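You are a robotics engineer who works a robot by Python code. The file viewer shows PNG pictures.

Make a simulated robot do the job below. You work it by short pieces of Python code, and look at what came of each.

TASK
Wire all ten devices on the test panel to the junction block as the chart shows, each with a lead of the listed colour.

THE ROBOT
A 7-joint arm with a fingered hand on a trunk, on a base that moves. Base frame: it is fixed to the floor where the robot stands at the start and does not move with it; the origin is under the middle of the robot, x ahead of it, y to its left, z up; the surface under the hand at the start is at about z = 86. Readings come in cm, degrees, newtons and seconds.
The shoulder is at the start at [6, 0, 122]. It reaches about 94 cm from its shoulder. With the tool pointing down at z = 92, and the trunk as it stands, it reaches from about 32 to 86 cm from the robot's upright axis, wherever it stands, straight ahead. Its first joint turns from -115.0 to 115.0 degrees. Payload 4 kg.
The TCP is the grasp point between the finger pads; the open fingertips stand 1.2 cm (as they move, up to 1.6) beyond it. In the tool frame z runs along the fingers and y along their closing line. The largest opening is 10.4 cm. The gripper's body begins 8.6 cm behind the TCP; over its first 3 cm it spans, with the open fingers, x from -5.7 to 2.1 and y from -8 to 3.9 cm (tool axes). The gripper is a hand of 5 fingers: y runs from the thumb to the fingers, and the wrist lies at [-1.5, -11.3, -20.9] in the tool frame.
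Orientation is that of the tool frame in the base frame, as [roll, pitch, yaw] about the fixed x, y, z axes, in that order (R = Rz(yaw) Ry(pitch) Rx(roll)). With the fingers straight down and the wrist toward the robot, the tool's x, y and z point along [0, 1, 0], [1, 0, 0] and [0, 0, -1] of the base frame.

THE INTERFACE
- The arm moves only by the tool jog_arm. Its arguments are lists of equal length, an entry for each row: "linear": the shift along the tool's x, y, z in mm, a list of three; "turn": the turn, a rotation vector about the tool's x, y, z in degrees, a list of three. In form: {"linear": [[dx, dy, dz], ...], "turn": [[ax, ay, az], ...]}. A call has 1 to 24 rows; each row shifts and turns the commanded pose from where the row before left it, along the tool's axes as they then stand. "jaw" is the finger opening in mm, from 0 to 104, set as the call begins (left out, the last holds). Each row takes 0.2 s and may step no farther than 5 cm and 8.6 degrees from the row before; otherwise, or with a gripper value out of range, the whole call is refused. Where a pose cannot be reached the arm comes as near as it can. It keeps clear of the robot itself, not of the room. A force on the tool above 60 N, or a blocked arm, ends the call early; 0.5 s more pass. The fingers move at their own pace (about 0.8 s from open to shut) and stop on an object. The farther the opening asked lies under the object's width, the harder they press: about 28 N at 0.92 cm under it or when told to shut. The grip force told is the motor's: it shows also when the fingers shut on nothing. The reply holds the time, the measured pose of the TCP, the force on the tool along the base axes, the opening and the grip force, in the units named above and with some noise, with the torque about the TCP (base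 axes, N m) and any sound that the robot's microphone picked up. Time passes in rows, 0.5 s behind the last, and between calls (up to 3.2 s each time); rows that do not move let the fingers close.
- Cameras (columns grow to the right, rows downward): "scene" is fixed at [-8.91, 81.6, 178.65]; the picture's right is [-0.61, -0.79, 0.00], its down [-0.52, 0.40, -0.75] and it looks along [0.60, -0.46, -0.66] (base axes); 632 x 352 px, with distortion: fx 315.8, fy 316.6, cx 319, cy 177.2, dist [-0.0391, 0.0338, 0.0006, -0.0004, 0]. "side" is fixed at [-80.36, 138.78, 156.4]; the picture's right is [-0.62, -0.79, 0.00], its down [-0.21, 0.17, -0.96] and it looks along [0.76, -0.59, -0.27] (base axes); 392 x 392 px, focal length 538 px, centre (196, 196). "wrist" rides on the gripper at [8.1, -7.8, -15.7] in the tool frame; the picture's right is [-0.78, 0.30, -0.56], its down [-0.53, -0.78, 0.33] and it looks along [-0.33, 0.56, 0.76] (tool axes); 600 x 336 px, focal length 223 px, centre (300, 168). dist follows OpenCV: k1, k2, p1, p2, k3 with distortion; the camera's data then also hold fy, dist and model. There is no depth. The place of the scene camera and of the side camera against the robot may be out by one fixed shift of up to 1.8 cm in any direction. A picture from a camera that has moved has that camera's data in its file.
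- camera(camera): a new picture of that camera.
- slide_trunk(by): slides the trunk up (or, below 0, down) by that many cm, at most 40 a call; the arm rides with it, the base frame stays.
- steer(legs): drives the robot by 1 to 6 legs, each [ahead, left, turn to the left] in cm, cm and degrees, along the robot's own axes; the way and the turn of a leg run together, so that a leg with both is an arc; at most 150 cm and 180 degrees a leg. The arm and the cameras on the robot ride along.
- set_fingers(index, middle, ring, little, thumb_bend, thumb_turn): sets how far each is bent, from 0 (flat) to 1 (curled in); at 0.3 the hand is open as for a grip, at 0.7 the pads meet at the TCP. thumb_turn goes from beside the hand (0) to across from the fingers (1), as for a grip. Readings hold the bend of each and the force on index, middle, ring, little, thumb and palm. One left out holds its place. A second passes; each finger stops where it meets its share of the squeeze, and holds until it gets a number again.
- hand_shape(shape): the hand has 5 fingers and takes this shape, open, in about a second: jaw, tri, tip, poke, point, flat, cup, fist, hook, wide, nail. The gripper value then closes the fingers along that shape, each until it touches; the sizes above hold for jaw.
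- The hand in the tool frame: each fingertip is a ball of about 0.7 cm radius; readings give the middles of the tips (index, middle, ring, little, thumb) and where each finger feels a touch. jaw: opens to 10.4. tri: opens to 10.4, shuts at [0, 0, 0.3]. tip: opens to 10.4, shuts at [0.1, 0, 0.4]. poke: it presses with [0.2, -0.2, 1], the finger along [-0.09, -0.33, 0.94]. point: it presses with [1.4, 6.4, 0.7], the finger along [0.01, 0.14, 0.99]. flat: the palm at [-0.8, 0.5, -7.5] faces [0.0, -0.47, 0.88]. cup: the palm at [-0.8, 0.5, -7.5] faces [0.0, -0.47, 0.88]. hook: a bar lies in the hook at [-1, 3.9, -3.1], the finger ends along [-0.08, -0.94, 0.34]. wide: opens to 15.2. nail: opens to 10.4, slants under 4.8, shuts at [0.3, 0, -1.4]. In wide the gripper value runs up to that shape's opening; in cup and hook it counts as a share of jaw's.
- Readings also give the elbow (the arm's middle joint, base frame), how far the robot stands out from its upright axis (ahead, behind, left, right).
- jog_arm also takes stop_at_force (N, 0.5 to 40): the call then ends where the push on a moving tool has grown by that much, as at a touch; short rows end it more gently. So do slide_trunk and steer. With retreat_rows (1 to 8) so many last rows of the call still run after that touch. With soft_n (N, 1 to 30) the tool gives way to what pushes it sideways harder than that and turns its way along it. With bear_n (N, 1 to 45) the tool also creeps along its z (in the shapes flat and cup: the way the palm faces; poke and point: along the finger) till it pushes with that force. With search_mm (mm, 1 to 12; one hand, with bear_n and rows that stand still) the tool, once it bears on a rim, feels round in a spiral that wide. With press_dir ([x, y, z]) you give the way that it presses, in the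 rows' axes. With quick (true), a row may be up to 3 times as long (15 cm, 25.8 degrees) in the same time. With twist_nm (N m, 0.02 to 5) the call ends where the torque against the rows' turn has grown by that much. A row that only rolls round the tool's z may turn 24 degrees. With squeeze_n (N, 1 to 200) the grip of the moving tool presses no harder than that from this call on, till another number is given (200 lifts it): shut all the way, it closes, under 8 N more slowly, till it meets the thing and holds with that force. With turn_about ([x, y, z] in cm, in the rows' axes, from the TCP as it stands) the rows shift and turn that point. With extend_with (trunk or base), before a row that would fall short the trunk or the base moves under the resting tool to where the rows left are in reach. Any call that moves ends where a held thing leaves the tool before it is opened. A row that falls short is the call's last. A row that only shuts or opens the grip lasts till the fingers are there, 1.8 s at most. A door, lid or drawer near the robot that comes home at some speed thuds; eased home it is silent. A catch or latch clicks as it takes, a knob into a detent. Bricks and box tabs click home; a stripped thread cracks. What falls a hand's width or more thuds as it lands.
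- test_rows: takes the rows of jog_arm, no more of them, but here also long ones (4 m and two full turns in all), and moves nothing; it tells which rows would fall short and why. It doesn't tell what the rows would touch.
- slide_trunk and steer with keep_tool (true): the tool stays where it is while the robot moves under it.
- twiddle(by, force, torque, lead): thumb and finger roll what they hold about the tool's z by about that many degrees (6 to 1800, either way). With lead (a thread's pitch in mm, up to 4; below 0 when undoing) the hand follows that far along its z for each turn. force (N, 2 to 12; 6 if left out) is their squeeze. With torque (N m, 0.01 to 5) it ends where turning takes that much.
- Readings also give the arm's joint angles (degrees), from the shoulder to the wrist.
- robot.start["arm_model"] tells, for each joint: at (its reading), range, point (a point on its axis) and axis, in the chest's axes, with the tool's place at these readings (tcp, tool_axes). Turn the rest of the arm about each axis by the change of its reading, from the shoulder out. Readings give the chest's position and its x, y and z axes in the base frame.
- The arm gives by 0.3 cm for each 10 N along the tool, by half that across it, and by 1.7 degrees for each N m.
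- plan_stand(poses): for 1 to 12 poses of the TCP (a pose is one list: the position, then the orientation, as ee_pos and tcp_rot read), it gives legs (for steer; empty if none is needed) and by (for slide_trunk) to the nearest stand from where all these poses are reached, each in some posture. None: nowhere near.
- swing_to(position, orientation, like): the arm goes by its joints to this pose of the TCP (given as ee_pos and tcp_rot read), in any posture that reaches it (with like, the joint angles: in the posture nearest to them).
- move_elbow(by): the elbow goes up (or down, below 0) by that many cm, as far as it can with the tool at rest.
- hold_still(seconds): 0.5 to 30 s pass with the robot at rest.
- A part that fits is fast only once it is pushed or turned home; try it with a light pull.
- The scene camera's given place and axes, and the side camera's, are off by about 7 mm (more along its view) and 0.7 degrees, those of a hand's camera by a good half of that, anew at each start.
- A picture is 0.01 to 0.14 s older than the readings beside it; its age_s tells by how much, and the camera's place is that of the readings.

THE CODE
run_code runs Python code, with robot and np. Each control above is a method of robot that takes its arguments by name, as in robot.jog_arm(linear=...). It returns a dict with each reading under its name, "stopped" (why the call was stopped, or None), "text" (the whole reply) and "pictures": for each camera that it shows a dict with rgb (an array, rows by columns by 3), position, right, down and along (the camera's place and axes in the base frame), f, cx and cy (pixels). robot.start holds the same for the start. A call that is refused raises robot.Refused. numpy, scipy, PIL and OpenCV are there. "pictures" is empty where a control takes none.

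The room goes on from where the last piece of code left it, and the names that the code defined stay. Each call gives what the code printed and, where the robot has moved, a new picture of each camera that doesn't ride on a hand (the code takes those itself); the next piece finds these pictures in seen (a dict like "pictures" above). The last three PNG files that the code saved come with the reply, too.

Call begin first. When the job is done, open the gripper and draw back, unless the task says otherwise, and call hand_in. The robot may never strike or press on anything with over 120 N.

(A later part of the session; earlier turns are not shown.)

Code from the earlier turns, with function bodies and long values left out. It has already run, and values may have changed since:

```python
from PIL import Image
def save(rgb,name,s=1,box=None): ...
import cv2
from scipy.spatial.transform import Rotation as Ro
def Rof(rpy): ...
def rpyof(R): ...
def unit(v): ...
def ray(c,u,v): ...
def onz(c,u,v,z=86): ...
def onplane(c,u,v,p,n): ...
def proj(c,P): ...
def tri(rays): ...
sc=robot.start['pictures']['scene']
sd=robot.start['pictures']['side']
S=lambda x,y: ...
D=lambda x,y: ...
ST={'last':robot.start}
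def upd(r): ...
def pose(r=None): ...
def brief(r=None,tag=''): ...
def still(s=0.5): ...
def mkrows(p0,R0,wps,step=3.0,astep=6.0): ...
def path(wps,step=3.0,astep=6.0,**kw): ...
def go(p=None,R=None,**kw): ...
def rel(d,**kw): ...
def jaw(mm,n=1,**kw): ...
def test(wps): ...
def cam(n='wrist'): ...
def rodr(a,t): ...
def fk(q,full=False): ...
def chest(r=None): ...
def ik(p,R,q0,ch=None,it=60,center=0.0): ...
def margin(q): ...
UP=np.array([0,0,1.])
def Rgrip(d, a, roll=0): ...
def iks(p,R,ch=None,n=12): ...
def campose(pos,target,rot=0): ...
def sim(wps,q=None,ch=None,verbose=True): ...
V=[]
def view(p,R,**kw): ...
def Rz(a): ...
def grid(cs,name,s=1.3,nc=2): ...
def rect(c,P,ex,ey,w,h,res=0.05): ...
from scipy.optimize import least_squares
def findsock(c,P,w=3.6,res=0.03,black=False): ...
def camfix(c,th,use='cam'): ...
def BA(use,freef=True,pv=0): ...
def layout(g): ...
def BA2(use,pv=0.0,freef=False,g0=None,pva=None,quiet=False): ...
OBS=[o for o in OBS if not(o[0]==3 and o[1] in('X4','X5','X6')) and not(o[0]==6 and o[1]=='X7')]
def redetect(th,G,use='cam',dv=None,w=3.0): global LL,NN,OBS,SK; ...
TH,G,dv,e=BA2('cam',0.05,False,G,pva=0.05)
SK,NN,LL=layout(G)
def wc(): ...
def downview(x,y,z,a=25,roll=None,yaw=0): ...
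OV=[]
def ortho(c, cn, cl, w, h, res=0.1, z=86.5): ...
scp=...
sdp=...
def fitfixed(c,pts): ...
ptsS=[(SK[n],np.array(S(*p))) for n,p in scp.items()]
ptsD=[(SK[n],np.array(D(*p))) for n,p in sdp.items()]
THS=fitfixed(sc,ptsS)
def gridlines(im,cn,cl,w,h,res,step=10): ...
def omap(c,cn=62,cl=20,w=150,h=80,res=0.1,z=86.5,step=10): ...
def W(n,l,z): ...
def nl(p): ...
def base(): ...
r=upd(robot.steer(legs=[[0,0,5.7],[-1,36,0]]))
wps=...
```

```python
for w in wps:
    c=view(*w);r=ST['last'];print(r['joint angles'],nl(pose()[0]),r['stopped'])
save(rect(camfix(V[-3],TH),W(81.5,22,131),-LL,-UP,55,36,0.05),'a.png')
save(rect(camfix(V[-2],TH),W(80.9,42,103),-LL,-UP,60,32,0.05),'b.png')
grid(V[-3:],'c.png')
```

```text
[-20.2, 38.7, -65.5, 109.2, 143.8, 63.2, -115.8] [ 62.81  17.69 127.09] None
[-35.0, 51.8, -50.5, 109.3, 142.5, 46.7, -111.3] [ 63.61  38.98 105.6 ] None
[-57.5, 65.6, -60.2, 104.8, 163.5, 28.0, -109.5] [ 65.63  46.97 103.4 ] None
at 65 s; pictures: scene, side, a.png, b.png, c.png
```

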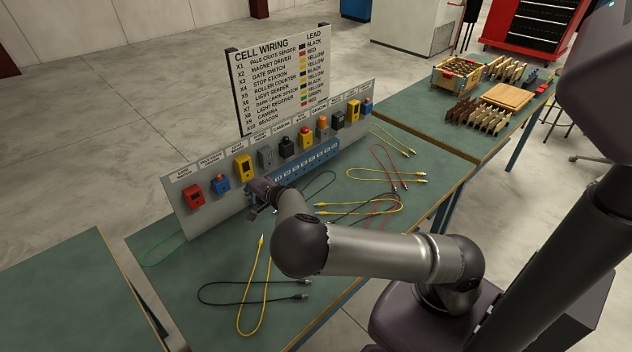

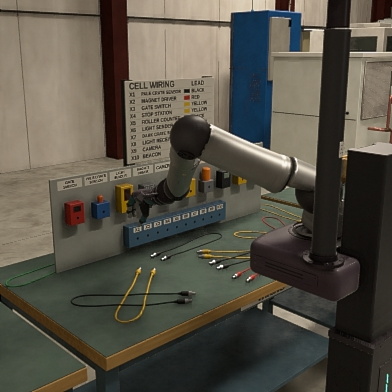

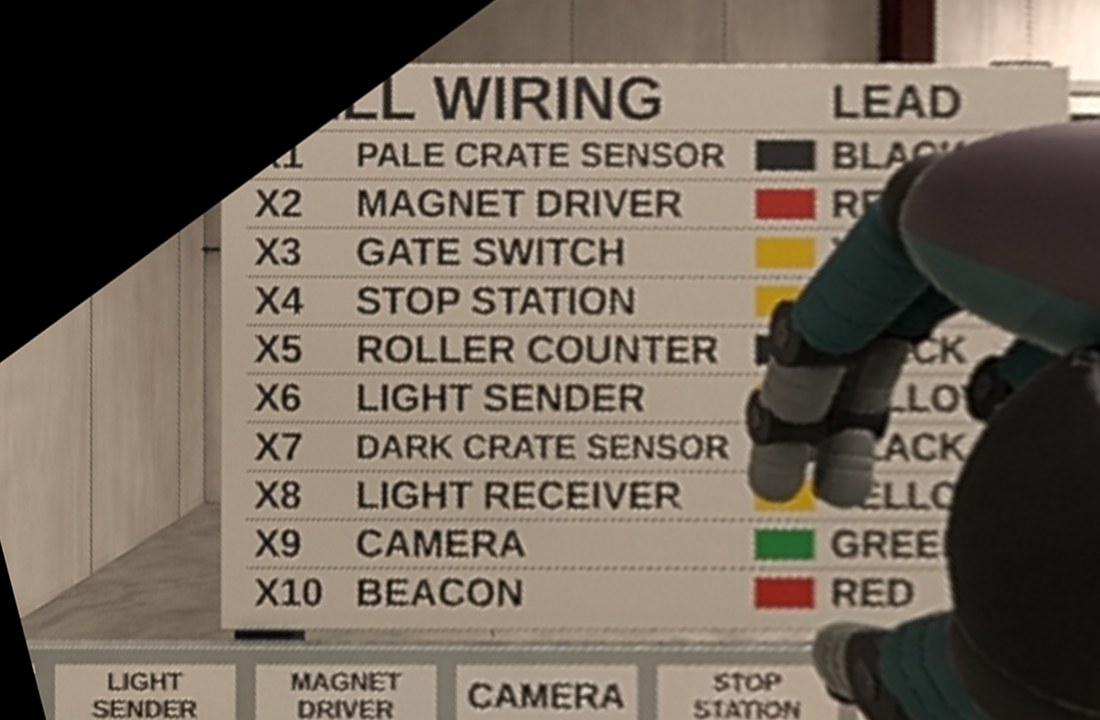

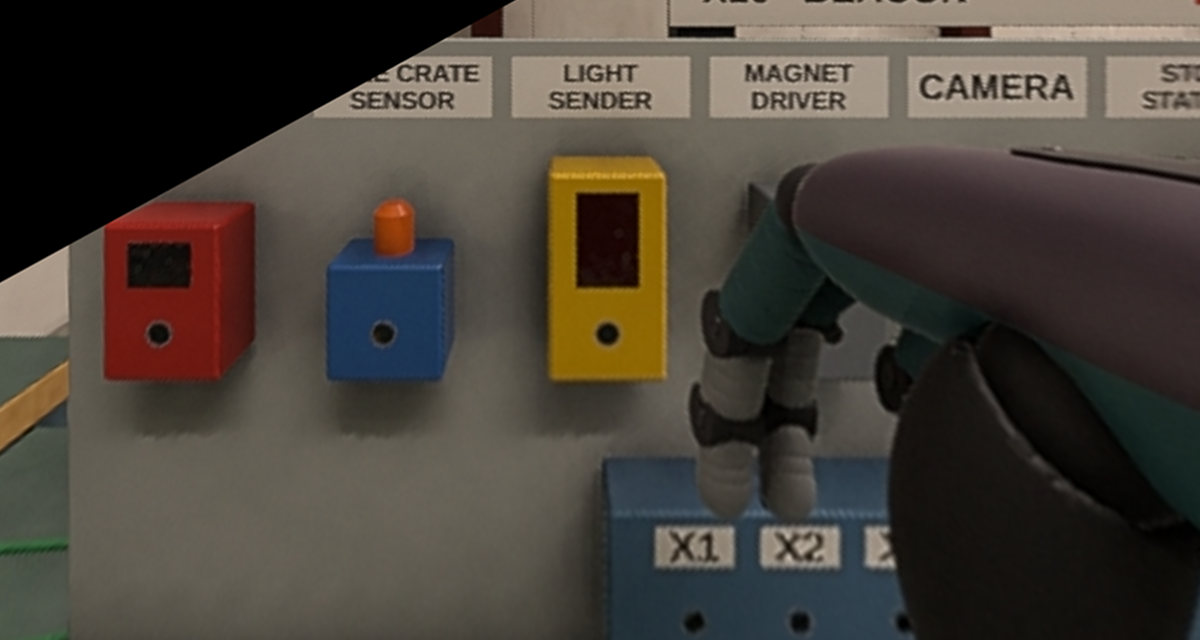

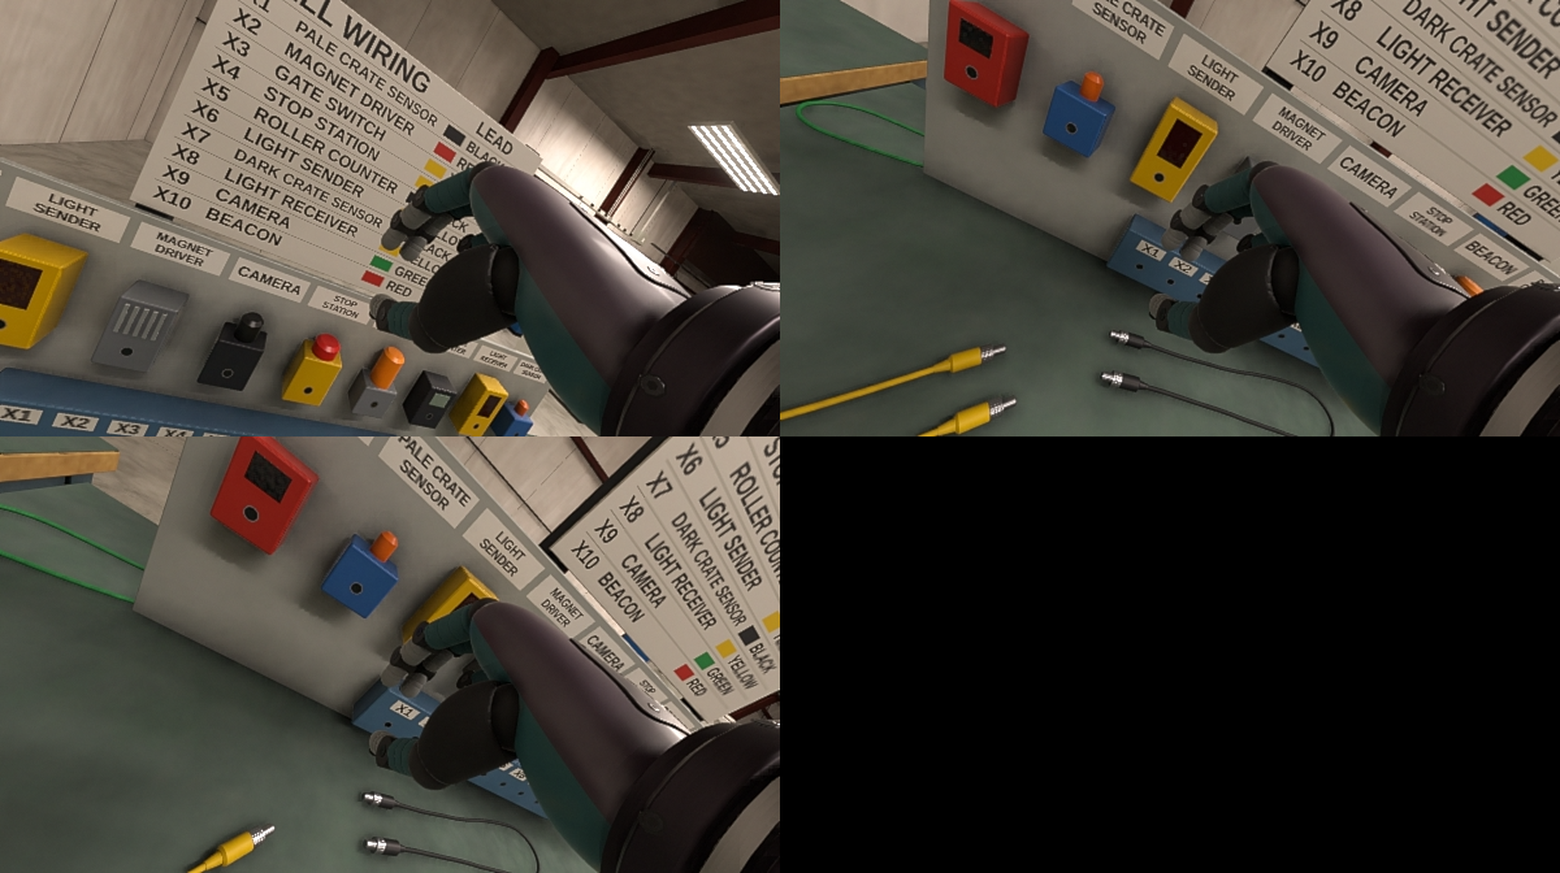

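```python
redetect(TH,G);TH,G,dv,e=BA2('cam',0.05,False,G,pva=0.05);print(dv)
SK,NN,LL=layout(G)
for i in range(8,11): print(i,[o[1] for o in OBS if o[0]==i])
cs=[camfix(V[9],TH),camfix(V[10],TH),OV[0]]
ims=[]
for c in cs:
    ims.append(np.hstack([omap(c,62,47,12,9,0.02,86.8,1),omap(c,68,35.5,12,9,0.02,86.8,1)]))
save(np.vstack(ims),'a.png')
```

```text
67
cam False 0.05 rms 0.093 th [-0.35 -0.15  0.09 -0.22 -0.07  0.59 -0.  ] g [  5.78  77.1   17.26   4.6   91.63  77.09  17.25   9.81 104.25]
[[ 0.05  0.04  0.01 -0.03  0.03  0.02]
 [-0.   -0.04  0.02  0.03  0.02  0.01]
 [-0.05  0.04 -0.02 -0.01 -0.04 -0.01]
 [-0.05  0.02  0.   -0.02 -0.02 -0.02]
 [-0.01  0.01  0.   -0.01 -0.   -0.  ]
 [ 0.01  0.02  0.03 -0.01  0.   -0.  ]
 [-0.03 -0.    0.04 -0.01 -0.01  0.  ]
 [ 0.01 -0.01 -0.06  0.02 -0.    0.  ]
 [-0.02 -0.04 -0.02  0.02 -0.02  0.01]
 [ 0.03  0.02 -0.   -0.01  0.01 -0.  ]
 [ 0.05 -0.07 -0.01  0.03  0.02  0.  ]]
8 ['magnet', 'camera', 'stop', 'beacon']
9 ['X1', 'gate', 'X2', 'pale', 'sender', 'X6']
10 ['X1', 'pale']
at 65 s; pictures: a.png
```

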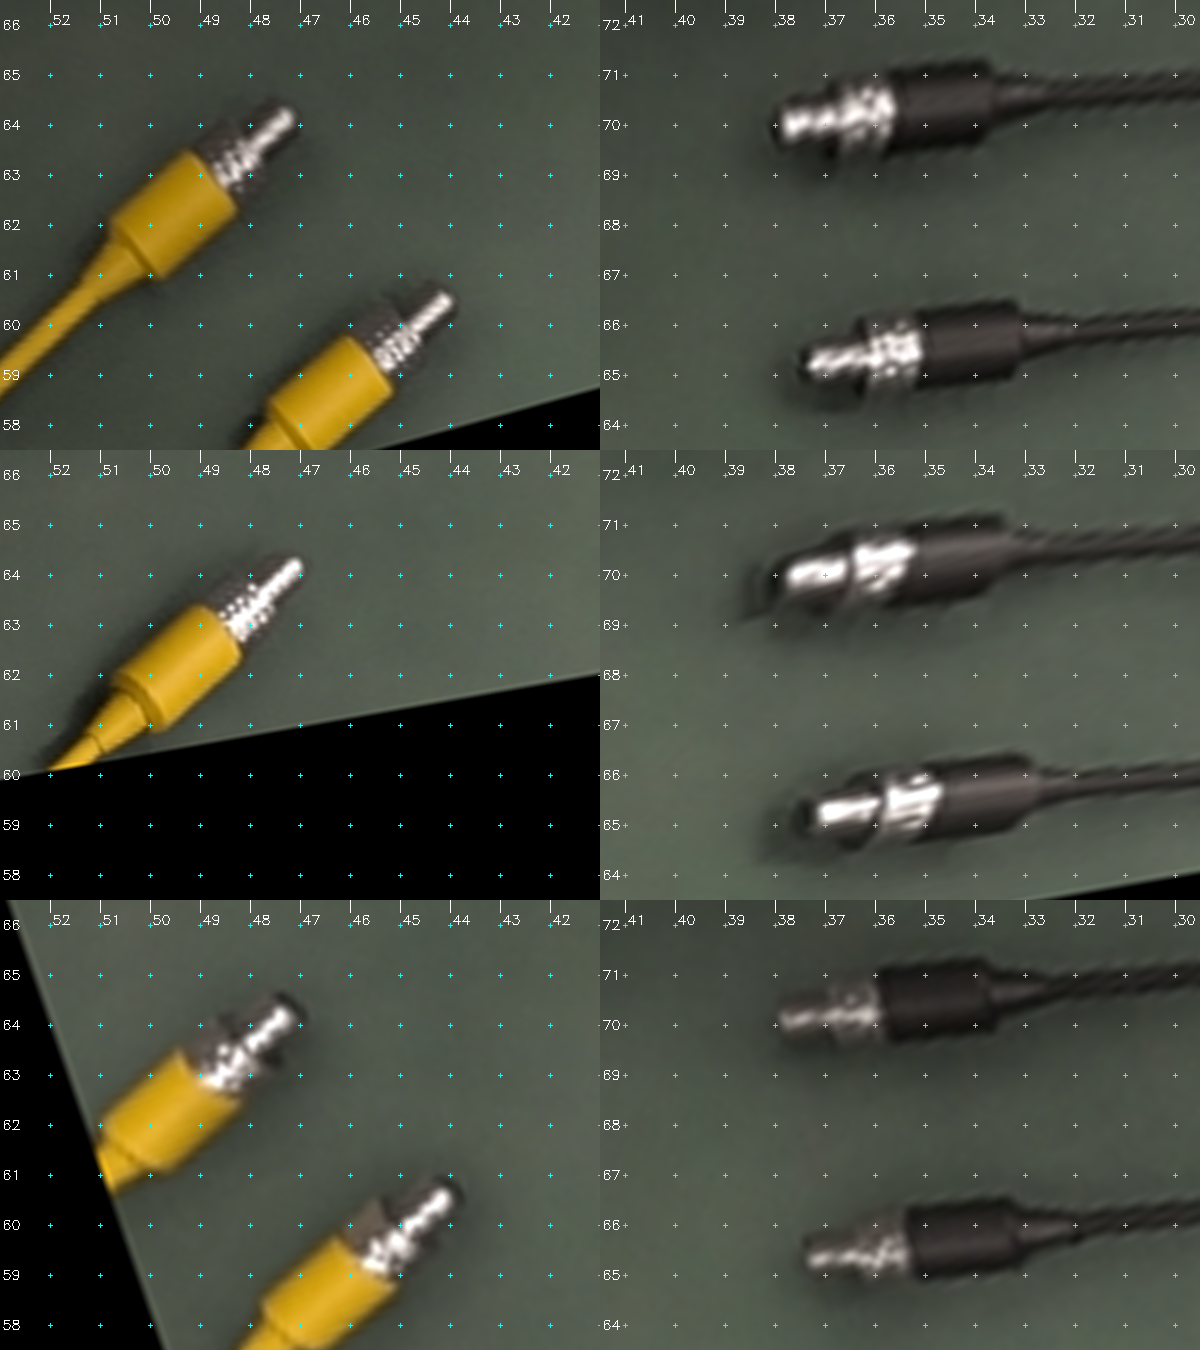

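```python
def dirof(psi): return NN*np.cos(np.radians(psi))+LL*np.sin(np.radians(psi))
A_T=35
def RG(psi,a=None,roll=0): return Rgrip(dirof(psi),A_T if a is None else a,roll)
for nm,P,R in [('pick',W(65.7,34.2,87),RG(97)),('ins',W(75,19.6,91.6),RG(0))]:
    print(nm)
    for o in iks(P,R,n=25): print('   ',o[0].round(0),round(o[1]),nl(o[2]).round(0),nl(o[3]).round(0))
print(ST['last']['joint angles'])
print(test([(W(60,34.2,102),RG(97)),(W(65.7,34.2,87),RG(97)),(W(62,34.2,100),RG(97)),(W(62,20,100),RG(0)),(W(75,19.6,91.6),RG(0))]))
```

```text
pick
    [ 10.  74. -13.  71.  93.  50. -82.] 65 [ 38.  30. 131.] [ 56.  20. 103.]
    [ 13.  74.  -8.  71. -91. -47.  98.] 68 [ 38.  29. 132.] [ 56.  20. 103.]
    [ 46.  87.  50.  71.  -1.  21. -37.] 66 [ 29.  11. 124.] [ 56.  20. 103.]
    [ 51.  94.  63.  71. -36.  24. -14.] 61 [ 27.   9. 119.] [ 56.  20. 103.]
    [ 34.  77.  26.  71.  52.  28. -71.] 69 [ 33.  17. 130.] [ 56.  20. 103.]
    [  -9.  137. -132.   71. -163.   91.  -26.] 1 [29. 40. 96.] [ 56.  20. 103.]
ins
    [  6.  71.   1.  66.  97. -35. -14.] 64 [ 38.  33. 133.] [ 62.  31. 108.]
    [ -29.  108.  -92.   66.  -91.  -38. -106.] 47 [ 34.  52. 111.] [ 62.  31. 108.]
    [  25.   77.   37.   66. -112.   54.  162.] 10 [ 36.  22. 130.] [ 62.  31. 108.]
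    [ 30.  82.  48.  66.  60. -60. -21.] 55 [ 35.  19. 127.] [ 62.  31. 108.]
    [ 39. 100.  81.  66.  34. -75. -37.] 40 [ 32.  15. 116.] [ 62.  31. 108.]
    [-24.  88. -60.  66.  40.  19.  92.] 64 [ 37.  50. 123.] [ 62.  31. 108.]
    [-20.  83. -51.  66.  15.  17. 109.] 63 [ 38.  49. 126.] [ 62.  31. 108.]
[-57.5, 65.6, -60.2, 104.8, 163.5, 28.0, -109.5]
every row is in reach
fingertips at the last pose, as now bent (base frame): [[73.7, 24.9, 91.8], [72.3, 24.8, 90.8], [67.4, 27.2, 94.7], [66.1, 27.2, 94.5], [72.6, 29.3, 91.4]]
at 65 s; pictures: scene, side
```

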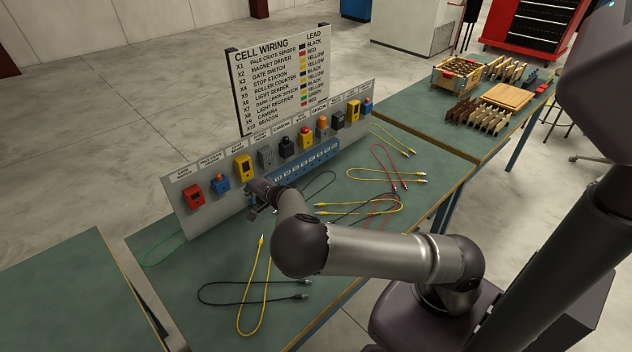

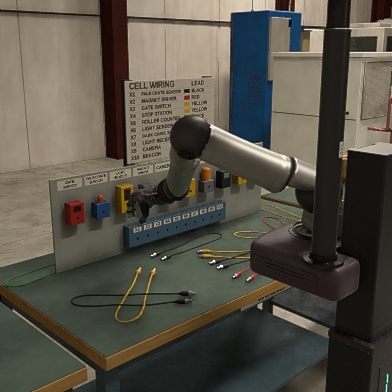

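```python
def swing(p,R,like=None):
    kw={} if like is None else dict(like=[float(x) for x in like])
    return upd(robot.swing_to(position=[float(x) for x in p],orientation=[float(x) for x in rpyof(R)],**kw))
go(W(52,42,110))
upd(robot.hand_shape(shape='tip'));jaw(28)
r=swing(W(54,36,108),RG(97),[15,45,-5,105,95,55,-85]);print(r['joint angles'],r['fingertips'])
go(W(64.5,31,94),RG(97));still();brief();print(ST['last']['joint angles'])
c=wc();save(c['rgb'],'a.png',2.5)
save(omap(c,67,35,16,12,0.02,86.72,1),'b.png')
```

```text
[6.4, 34.7, -17.6, 106.4, 82.9, 52.5, -76.9] [[0.02, 2.11, 0.42], [-0.82, -0.48, -4.77], [-2.52, -0.73, -5.54], [-3.59, -0.78, -6.16], [0.01, -2.23, 0.25]]
 t 75.3 pos [61.27, 37.29, 93.89] rot [179.6, -35.1, 102.8] F [-0.7, 0.1, 0.5] w 2.76 ff 0.0 stop None
[12.6, 64.8, -13.8, 77.2, 87.6, 53.2, -78.7]
at 75 s; pictures: scene, side, a.png, b.png
```

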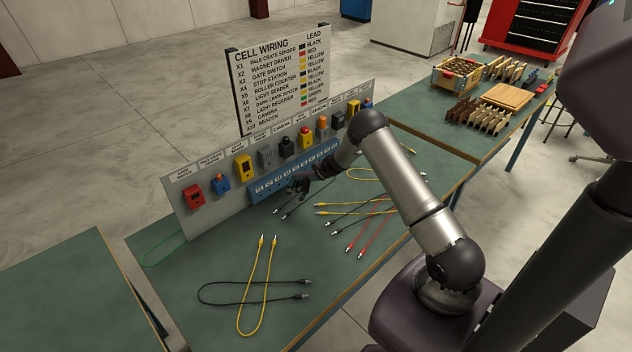

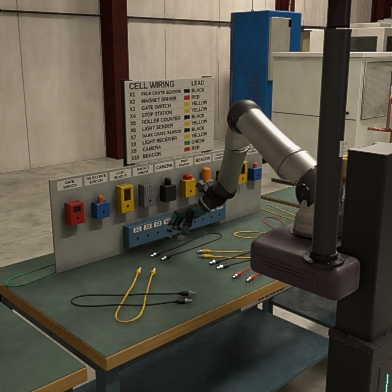

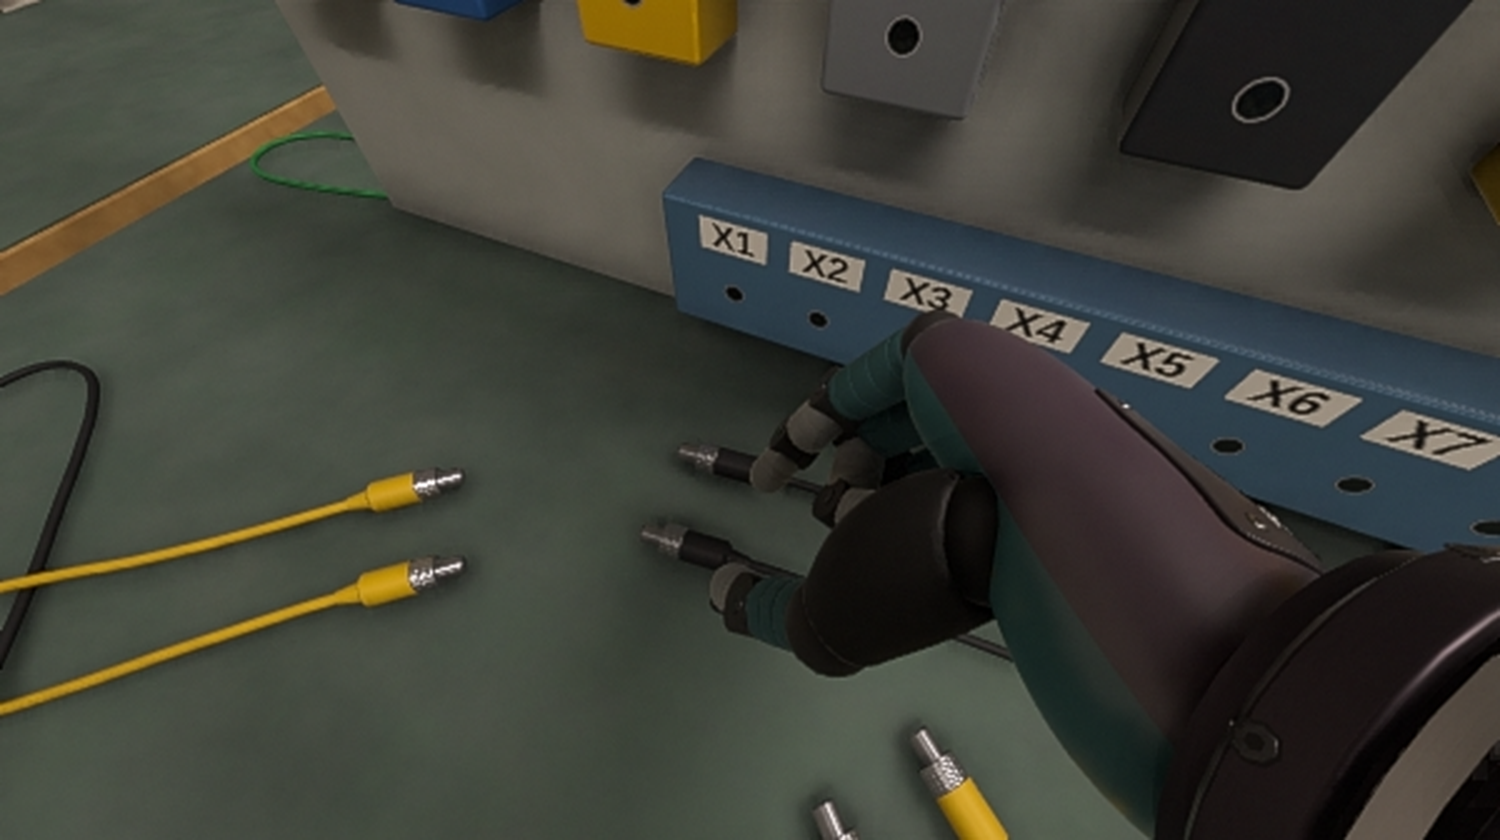

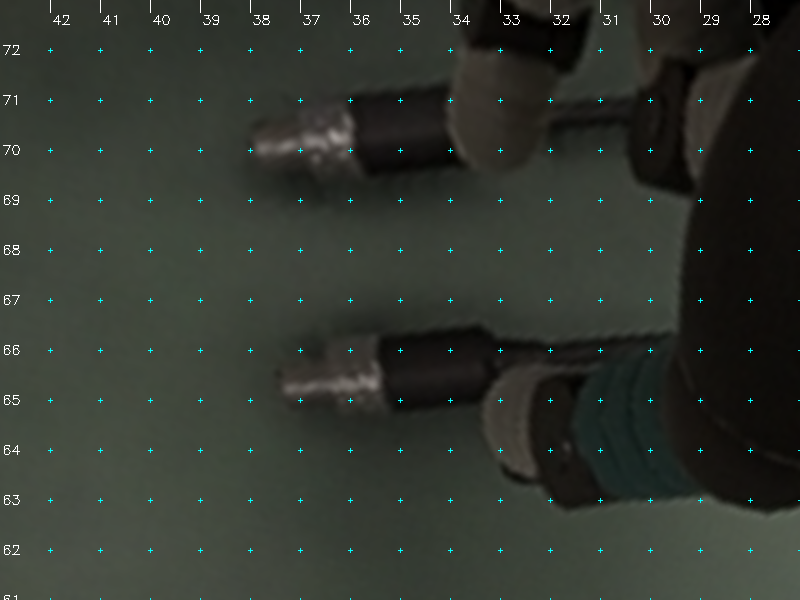

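```python
# mean nominal camera offset, so the tool pose can also be had from the camera's data
offs=[];rots=[]
for c_ in V:
    p,R=c_['ee'];offs.append(R.T@(c_['position']-p));rots.append(R.T@np.c_[c_['right'],c_['down'],c_['along']])
CP=np.mean(offs,0);CR=Ro.from_matrix(np.array(rots)).mean().as_matrix();print(CP,np.std(offs,0))
def wc():
    c=cam();Rc=np.c_[c['right'],c['down'],c['along']];u,s,vt=np.linalg.svd(Rc);R=u@vt@CR.T
    d=camfix(c,TH);d['tool']=(np.array(c['position'])-R@CP,R);d['raw']=c;return d
PROF=[(0,1.25,0.42,0.42),(1.25,2.15,0.70,0.70),(2.15,4.3,0.72,0.72),(4.3,5.5,0.42,0.25)]
def outline(c,tip,d):
    v=unit(tip-d*2-c['position']);s=unit(np.cross(d,v));u=np.cross(s,d)
    Ls=[]
    for a,b,r1,r2 in PROF:
        for sg in(1,-1): Ls.append(proj(c,np.array([tip-d*a+s*sg*r1,tip-d*b+s*sg*r2])))
        t=np.linspace(-np.pi/2,np.pi/2,9)
        for aa,rr in((a,r1),(b,r2)): Ls.append(proj(c,tip-d*aa+rr*(np.outer(np.sin(t),s)-np.outer(np.cos(t),u))))
    return Ls
def zoom(c,P,half=50,s=6,plugs=(),pts=(),gain=1.0):
    u,v=proj(c,P);x0=int(round(u-half));y0=int(round(v-half*0.75))
    M=np.array([[s,0,(0.5-x0)*s-0.5],[0,s,(0.5-y0)*s-0.5]],float)
    im=cv2.warpAffine(c['rgb'],M,(int(2*half*s),int(1.5*half*s)),flags=cv2.INTER_CUBIC)
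    if gain!=1: im=(255*(im/255.)**(1/gain)).astype(np.uint8)
    T=lambda q:((np.atleast_2d(q)-(x0,y0))*s*16-8).astype(np.int32)
    for tip,d in plugs:
        for L in outline(c,tip,d): cv2.polylines(im,[T(L)],False,(0,255,255),1,cv2.LINE_AA,4)
    for q in pts:
        cv2.circle(im,tuple(int(x) for x in T(proj(c,q))[0]),40,(255,0,255),-1,cv2.LINE_AA,4)
    return im
d=dirof(97);B=W(65.65,34.25,86.72)
go(B+UP*2.0,RG(97));still();c=wc();print(nl(c['tool'][0]),nl(pose()[0]))
im1=zoom(c,B,plugs=[(B+d*3.25,d)],gain=1.5)
r=go(B+UP*-0.3,RG(97),step=0.2,stop_at_force=3);brief();print(r['text'])
c=wc();print(nl(c['tool'][0]),nl(pose()[0]))
im2=zoom(c,B,plugs=[(B+d*3.25,d)],gain=1.5)
save(np.hstack([im1,im2]),'a.png')
```

```text
[  8.18  -7.85 -15.6 ] [0.08 0.13 0.06]
[65.74 34.42 88.82] [65.54 34.36 88.74]
STOPPED stopped in row 10: the force on the tool changed by as much as was asked; the commanded pose now lies on the row's line, as far along as the tool got
 t 79.5 pos [61.77, 40.61, 87.21] rot [-179.5, -34.9, 102.7] F [-0.3, 0.3, 0.4] w 2.75 ff 0.0 stop stopped in row 10: the force on the tool changed by as much as was asked; the commanded pose now lies on the row's line, as far along as the tool got
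t: 79.5
ee_pos: [61.77, 40.61, 87.21]
tcp_rot: [-179.5, -34.9, 102.7]
wrist_force: [-0.3, 0.3, 0.4]
ft_torque: [0.03, 0.03, -0.02]
gripper_width: 2.75
finger_force: 0.0
shape: tip
bend: [0.59, 0.93, 0.95, 0.96, 0.6, 1.0]
finger forces: [0.1, 0.0, 0.0, 0.1, 0.4, 0.0]
fingertips: [[0.02, 2.11, 0.42], [-0.82, -0.48, -4.77], [-2.52, -0.73, -5.54], [-3.59, -0.78, -6.16], [0.01, -2.23, 0.25]]
joint angles: [11.0, 73.2, -11.0, 72.3, 91.5, 48.8, -82.0]
elbow: [34.79, 33.37, 132.14]
joints allow a turn about the tool's z of: [130.0, -70.0]
trunk travel left (down, up): [-80.0, 19.0]
robot x, y, heading: [-4.43, 36.11, 5.7]
stands out: [71.7, 27.6, 27.6, 27.6]
chest position: [-4.41, 35.72, 122.07]
chest axes: [[0.9948, 0.1018, -0.0021], [-0.1018, 0.9948, -0.0002], [0.0021, 0.0004, 1.0]]
stopped in row 10: the force on the tool changed by as much as was asked; the commanded pose now lies on the row's line, as far along as the tool got
[65.82 34.1  87.16] [65.55 34.18 87.21]
at 80 s; pictures: scene, side, a.png
```

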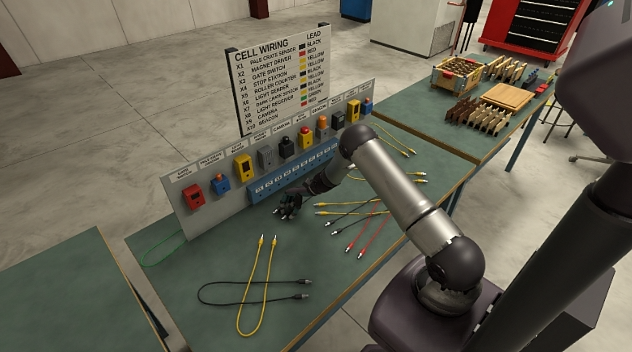

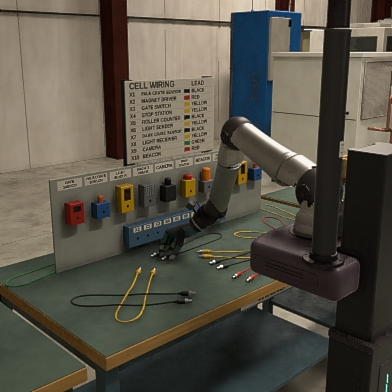

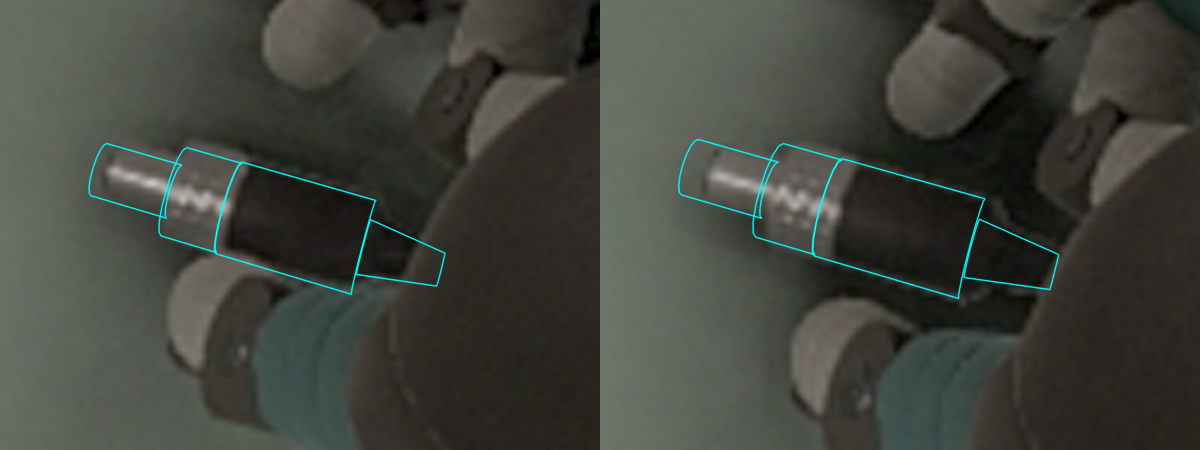

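```python
def trel(dw,n=1,**kw):
    p0,R0=pose();v=(R0.T@np.array(dw,float)*10/n).tolist()
    return upd(robot.jog_arm(linear=[v]*n,turn=[[0,0,0]]*n,**kw))
def hand(r=None):
    r=r or ST['last'];print('  w',r['gripper_width'],'ff',r['finger_force'],r['finger forces'],'tips',r['fingertips'][0],r['fingertips'][1],r['fingertips'][4],'F',nl(np.array(r.get('mean force',r['wrist_force']))),r.get('sound',''))
r=jaw(0);r=still();print(r['text'])
c1=wc()
trel([0,0,3],4);still();hand();c2=wc()
def tz(c,**k):
    p,R=c['tool'];return zoom(c,p+R@np.array([0.8,0,0.6]),**k)
save(np.hstack([tz(c1,gain=1.5),tz(c2,gain=1.5)]),'a.png')
```

```text
t: 81.4
ee_pos: [61.86, 40.64, 87.3]
tcp_rot: [180.0, -35.1, 103.1]
wrist_force: [-0.1, 0.2, 1.0]
mean force: [-0.14, 0.04, 1.69]
ft_torque: [-0.02, 0.01, 0.01]
gripper_width: 0.92
finger_force: 12.7
shape: tip
bend: [0.67, 0.98, 1.0, 1.0, 0.66, 1.0]
finger forces: [14.5, 0.0, 0.1, 0.1, 15.4, 0.0]
fingertips: [[0.12, 0.99, 0.37], [-0.86, -0.3, -5.46], [-2.5, -0.72, -6.18], [-3.61, -0.64, -6.85], [0.13, -1.19, 0.15]]
touch: [[-0.01, 0.76, 0.57], -, -, -, [-0.05, -0.75, 0.38]]
joint angles: [11.2, 73.3, -10.7, 72.3, 91.8, 49.0, -82.4]
elbow: [34.65, 33.21, 132.15]
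trunk travel left (down, up): [-80.0, 19.0]
robot x, y, heading: [-4.43, 36.12, 5.7]
stands out: [71.7, 27.6, 27.6, 27.6]
chest position: [-4.43, 35.71, 122.07]
chest axes: [[0.9948, 0.1017, -0.002], [-0.1017, 0.9948, -0.0002], [0.002, 0.0004, 1.0]]
  w 1.02 ff 12.7 [9.3, 0.0, 0.0, 0.1, 10.0, 0.0] tips [0.04, 1.08, 0.39] [-0.69, -0.21, -5.96] [0.07, -1.17, 0.32] F [-0.06 -0.36  0.05]
at 83 s; pictures: scene, side, a.png
```

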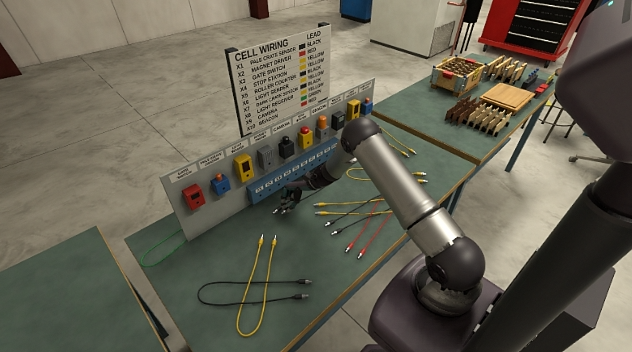

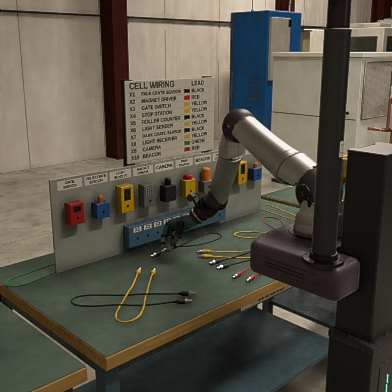

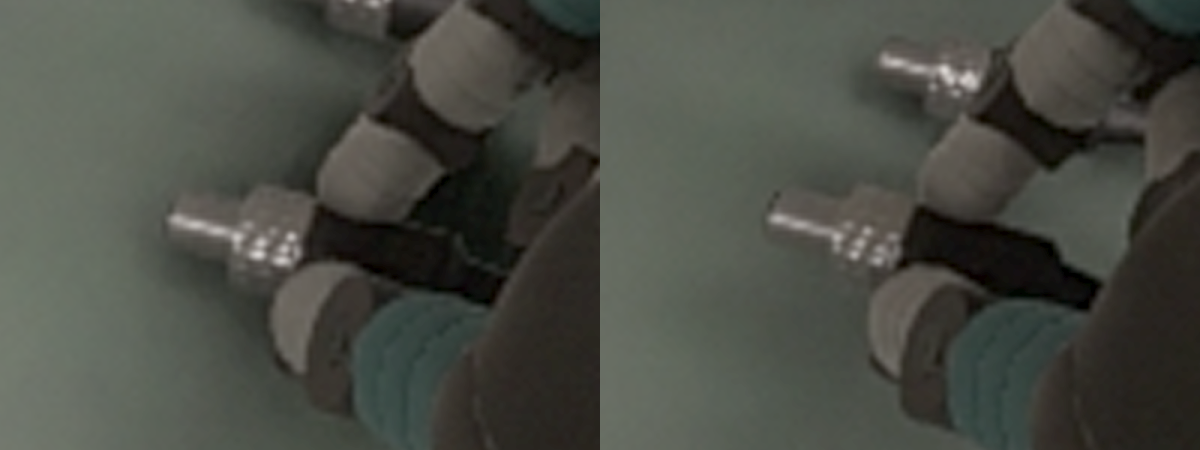

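```python
go(W(60,32,108),RG(97),step=1.5);still();hand();c3=wc()
go(W(58,28,108),RG(0),step=1.5);still();hand();c4=wc();print(ST['last']['joint angles'])
save(np.hstack([tz(c2,gain=1.5),tz(c3,gain=1.5),tz(c4,gain=1.5)]),'a.png',0.85)
def fixedzoom(name='b.png',bs=(170,100,460,300),bd=(60,150,330,330),s=3):
    a=cam('scene')['rgb'];b=cam('side')['rgb']
    a=Image.fromarray(a).crop(bs);b=Image.fromarray(b).crop(bd)
    a=a.resize((a.width*s,a.height*s),Image.LANCZOS);b=b.resize((b.width*s,b.height*s),Image.LANCZOS)
    im=Image.new('RGB',(a.width+b.width,max(a.height,b.height)));im.paste(a,(0,0));im.paste(b,(a.width,0));im.save(name)
fixedzoom()
```

```text
w 1.02 ff 12.4 [9.1, 0.0, 0.0, 0.0, 9.9, 0.0] tips [0.04, 1.08, 0.39] [-0.69, -0.21, -5.96] [0.07, -1.17, 0.32] F [ 0.12 -0.1  -0.55] 
STOPPED stopped in row 17: the held thing left the tool; the commanded pose is now the measured one
  w 0.0 ff 28.5 [0.0, 0.0, 0.0, 0.0, 0.1, 0.1] tips [0.25, 0.36, 0.39] [-0.89, -0.4, -5.21] [-0.38, -0.21, 0.23] F [ 0.23 -0.2   0.12] 
[-45.9, 44.5, -56.1, 113.9, 152.8, -3.4, -50.7]
at 91 s; pictures: scene, side, a.png, b.png
```

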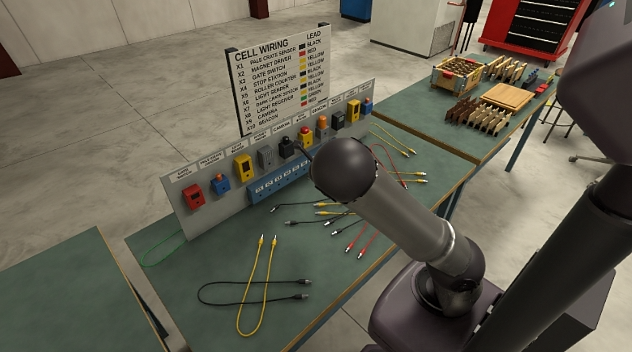

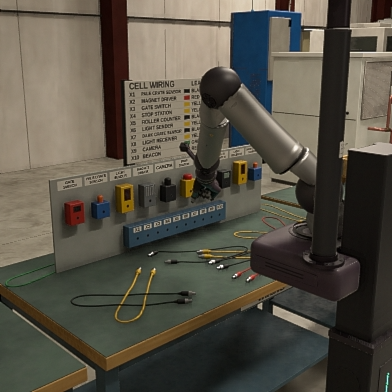

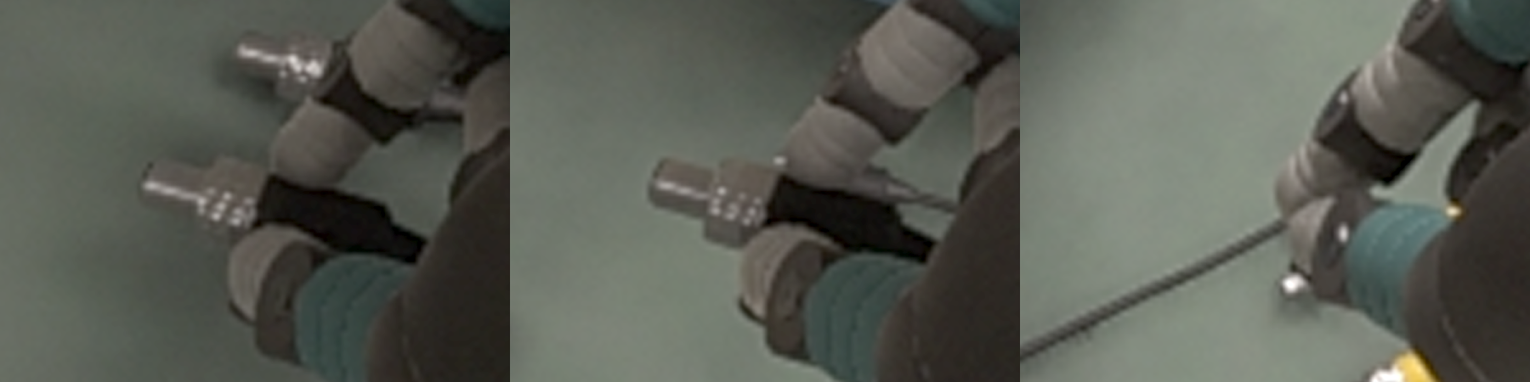

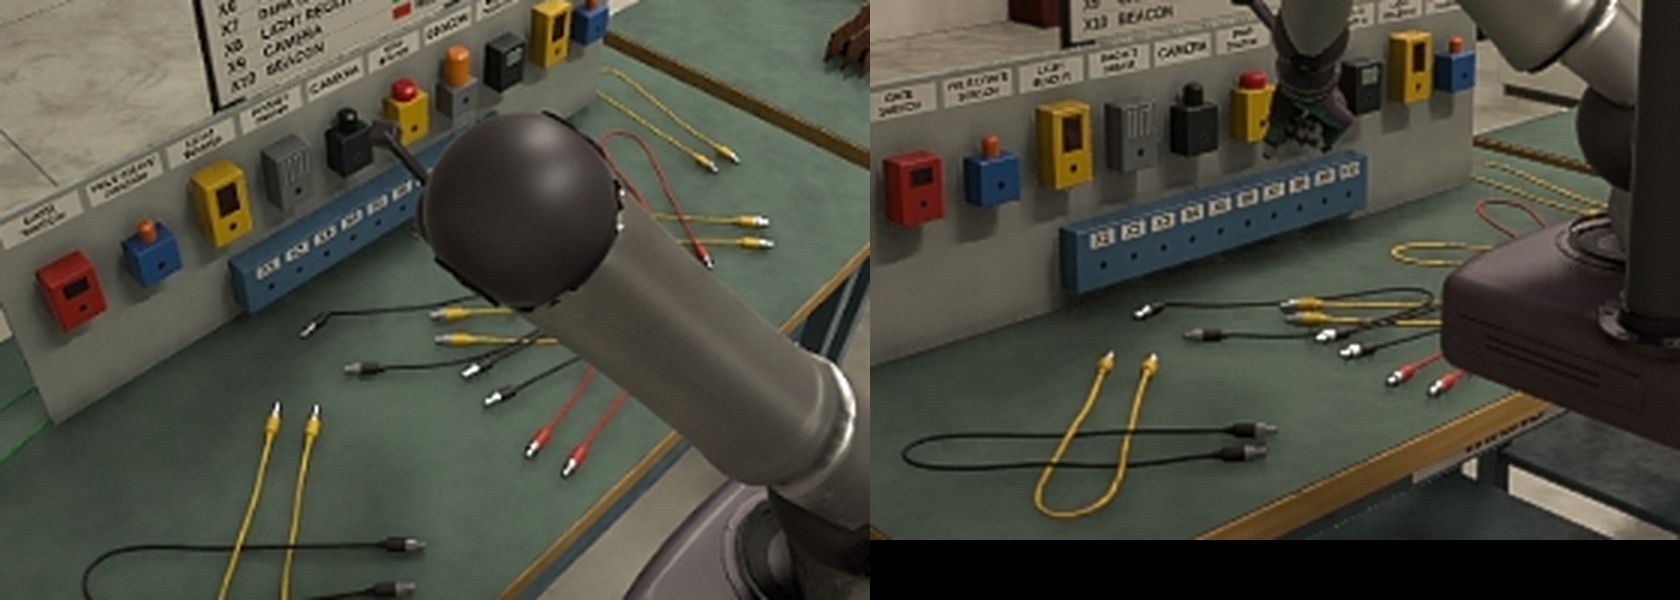

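```python
jaw(40)
go(*downview(58,34,124,25,30));still();c=wc();print(ST['last']['joint angles'])
save(c['rgb'],'a.png',2.5)
save(omap(c,58,20,70,46,0.06,86.5,5),'b.png')
```

```text
[13.8, 35.3, 8.8, 98.8, 154.3, -27.4, -62.5]
at 95 s; pictures: scene, side, a.png, b.png
```

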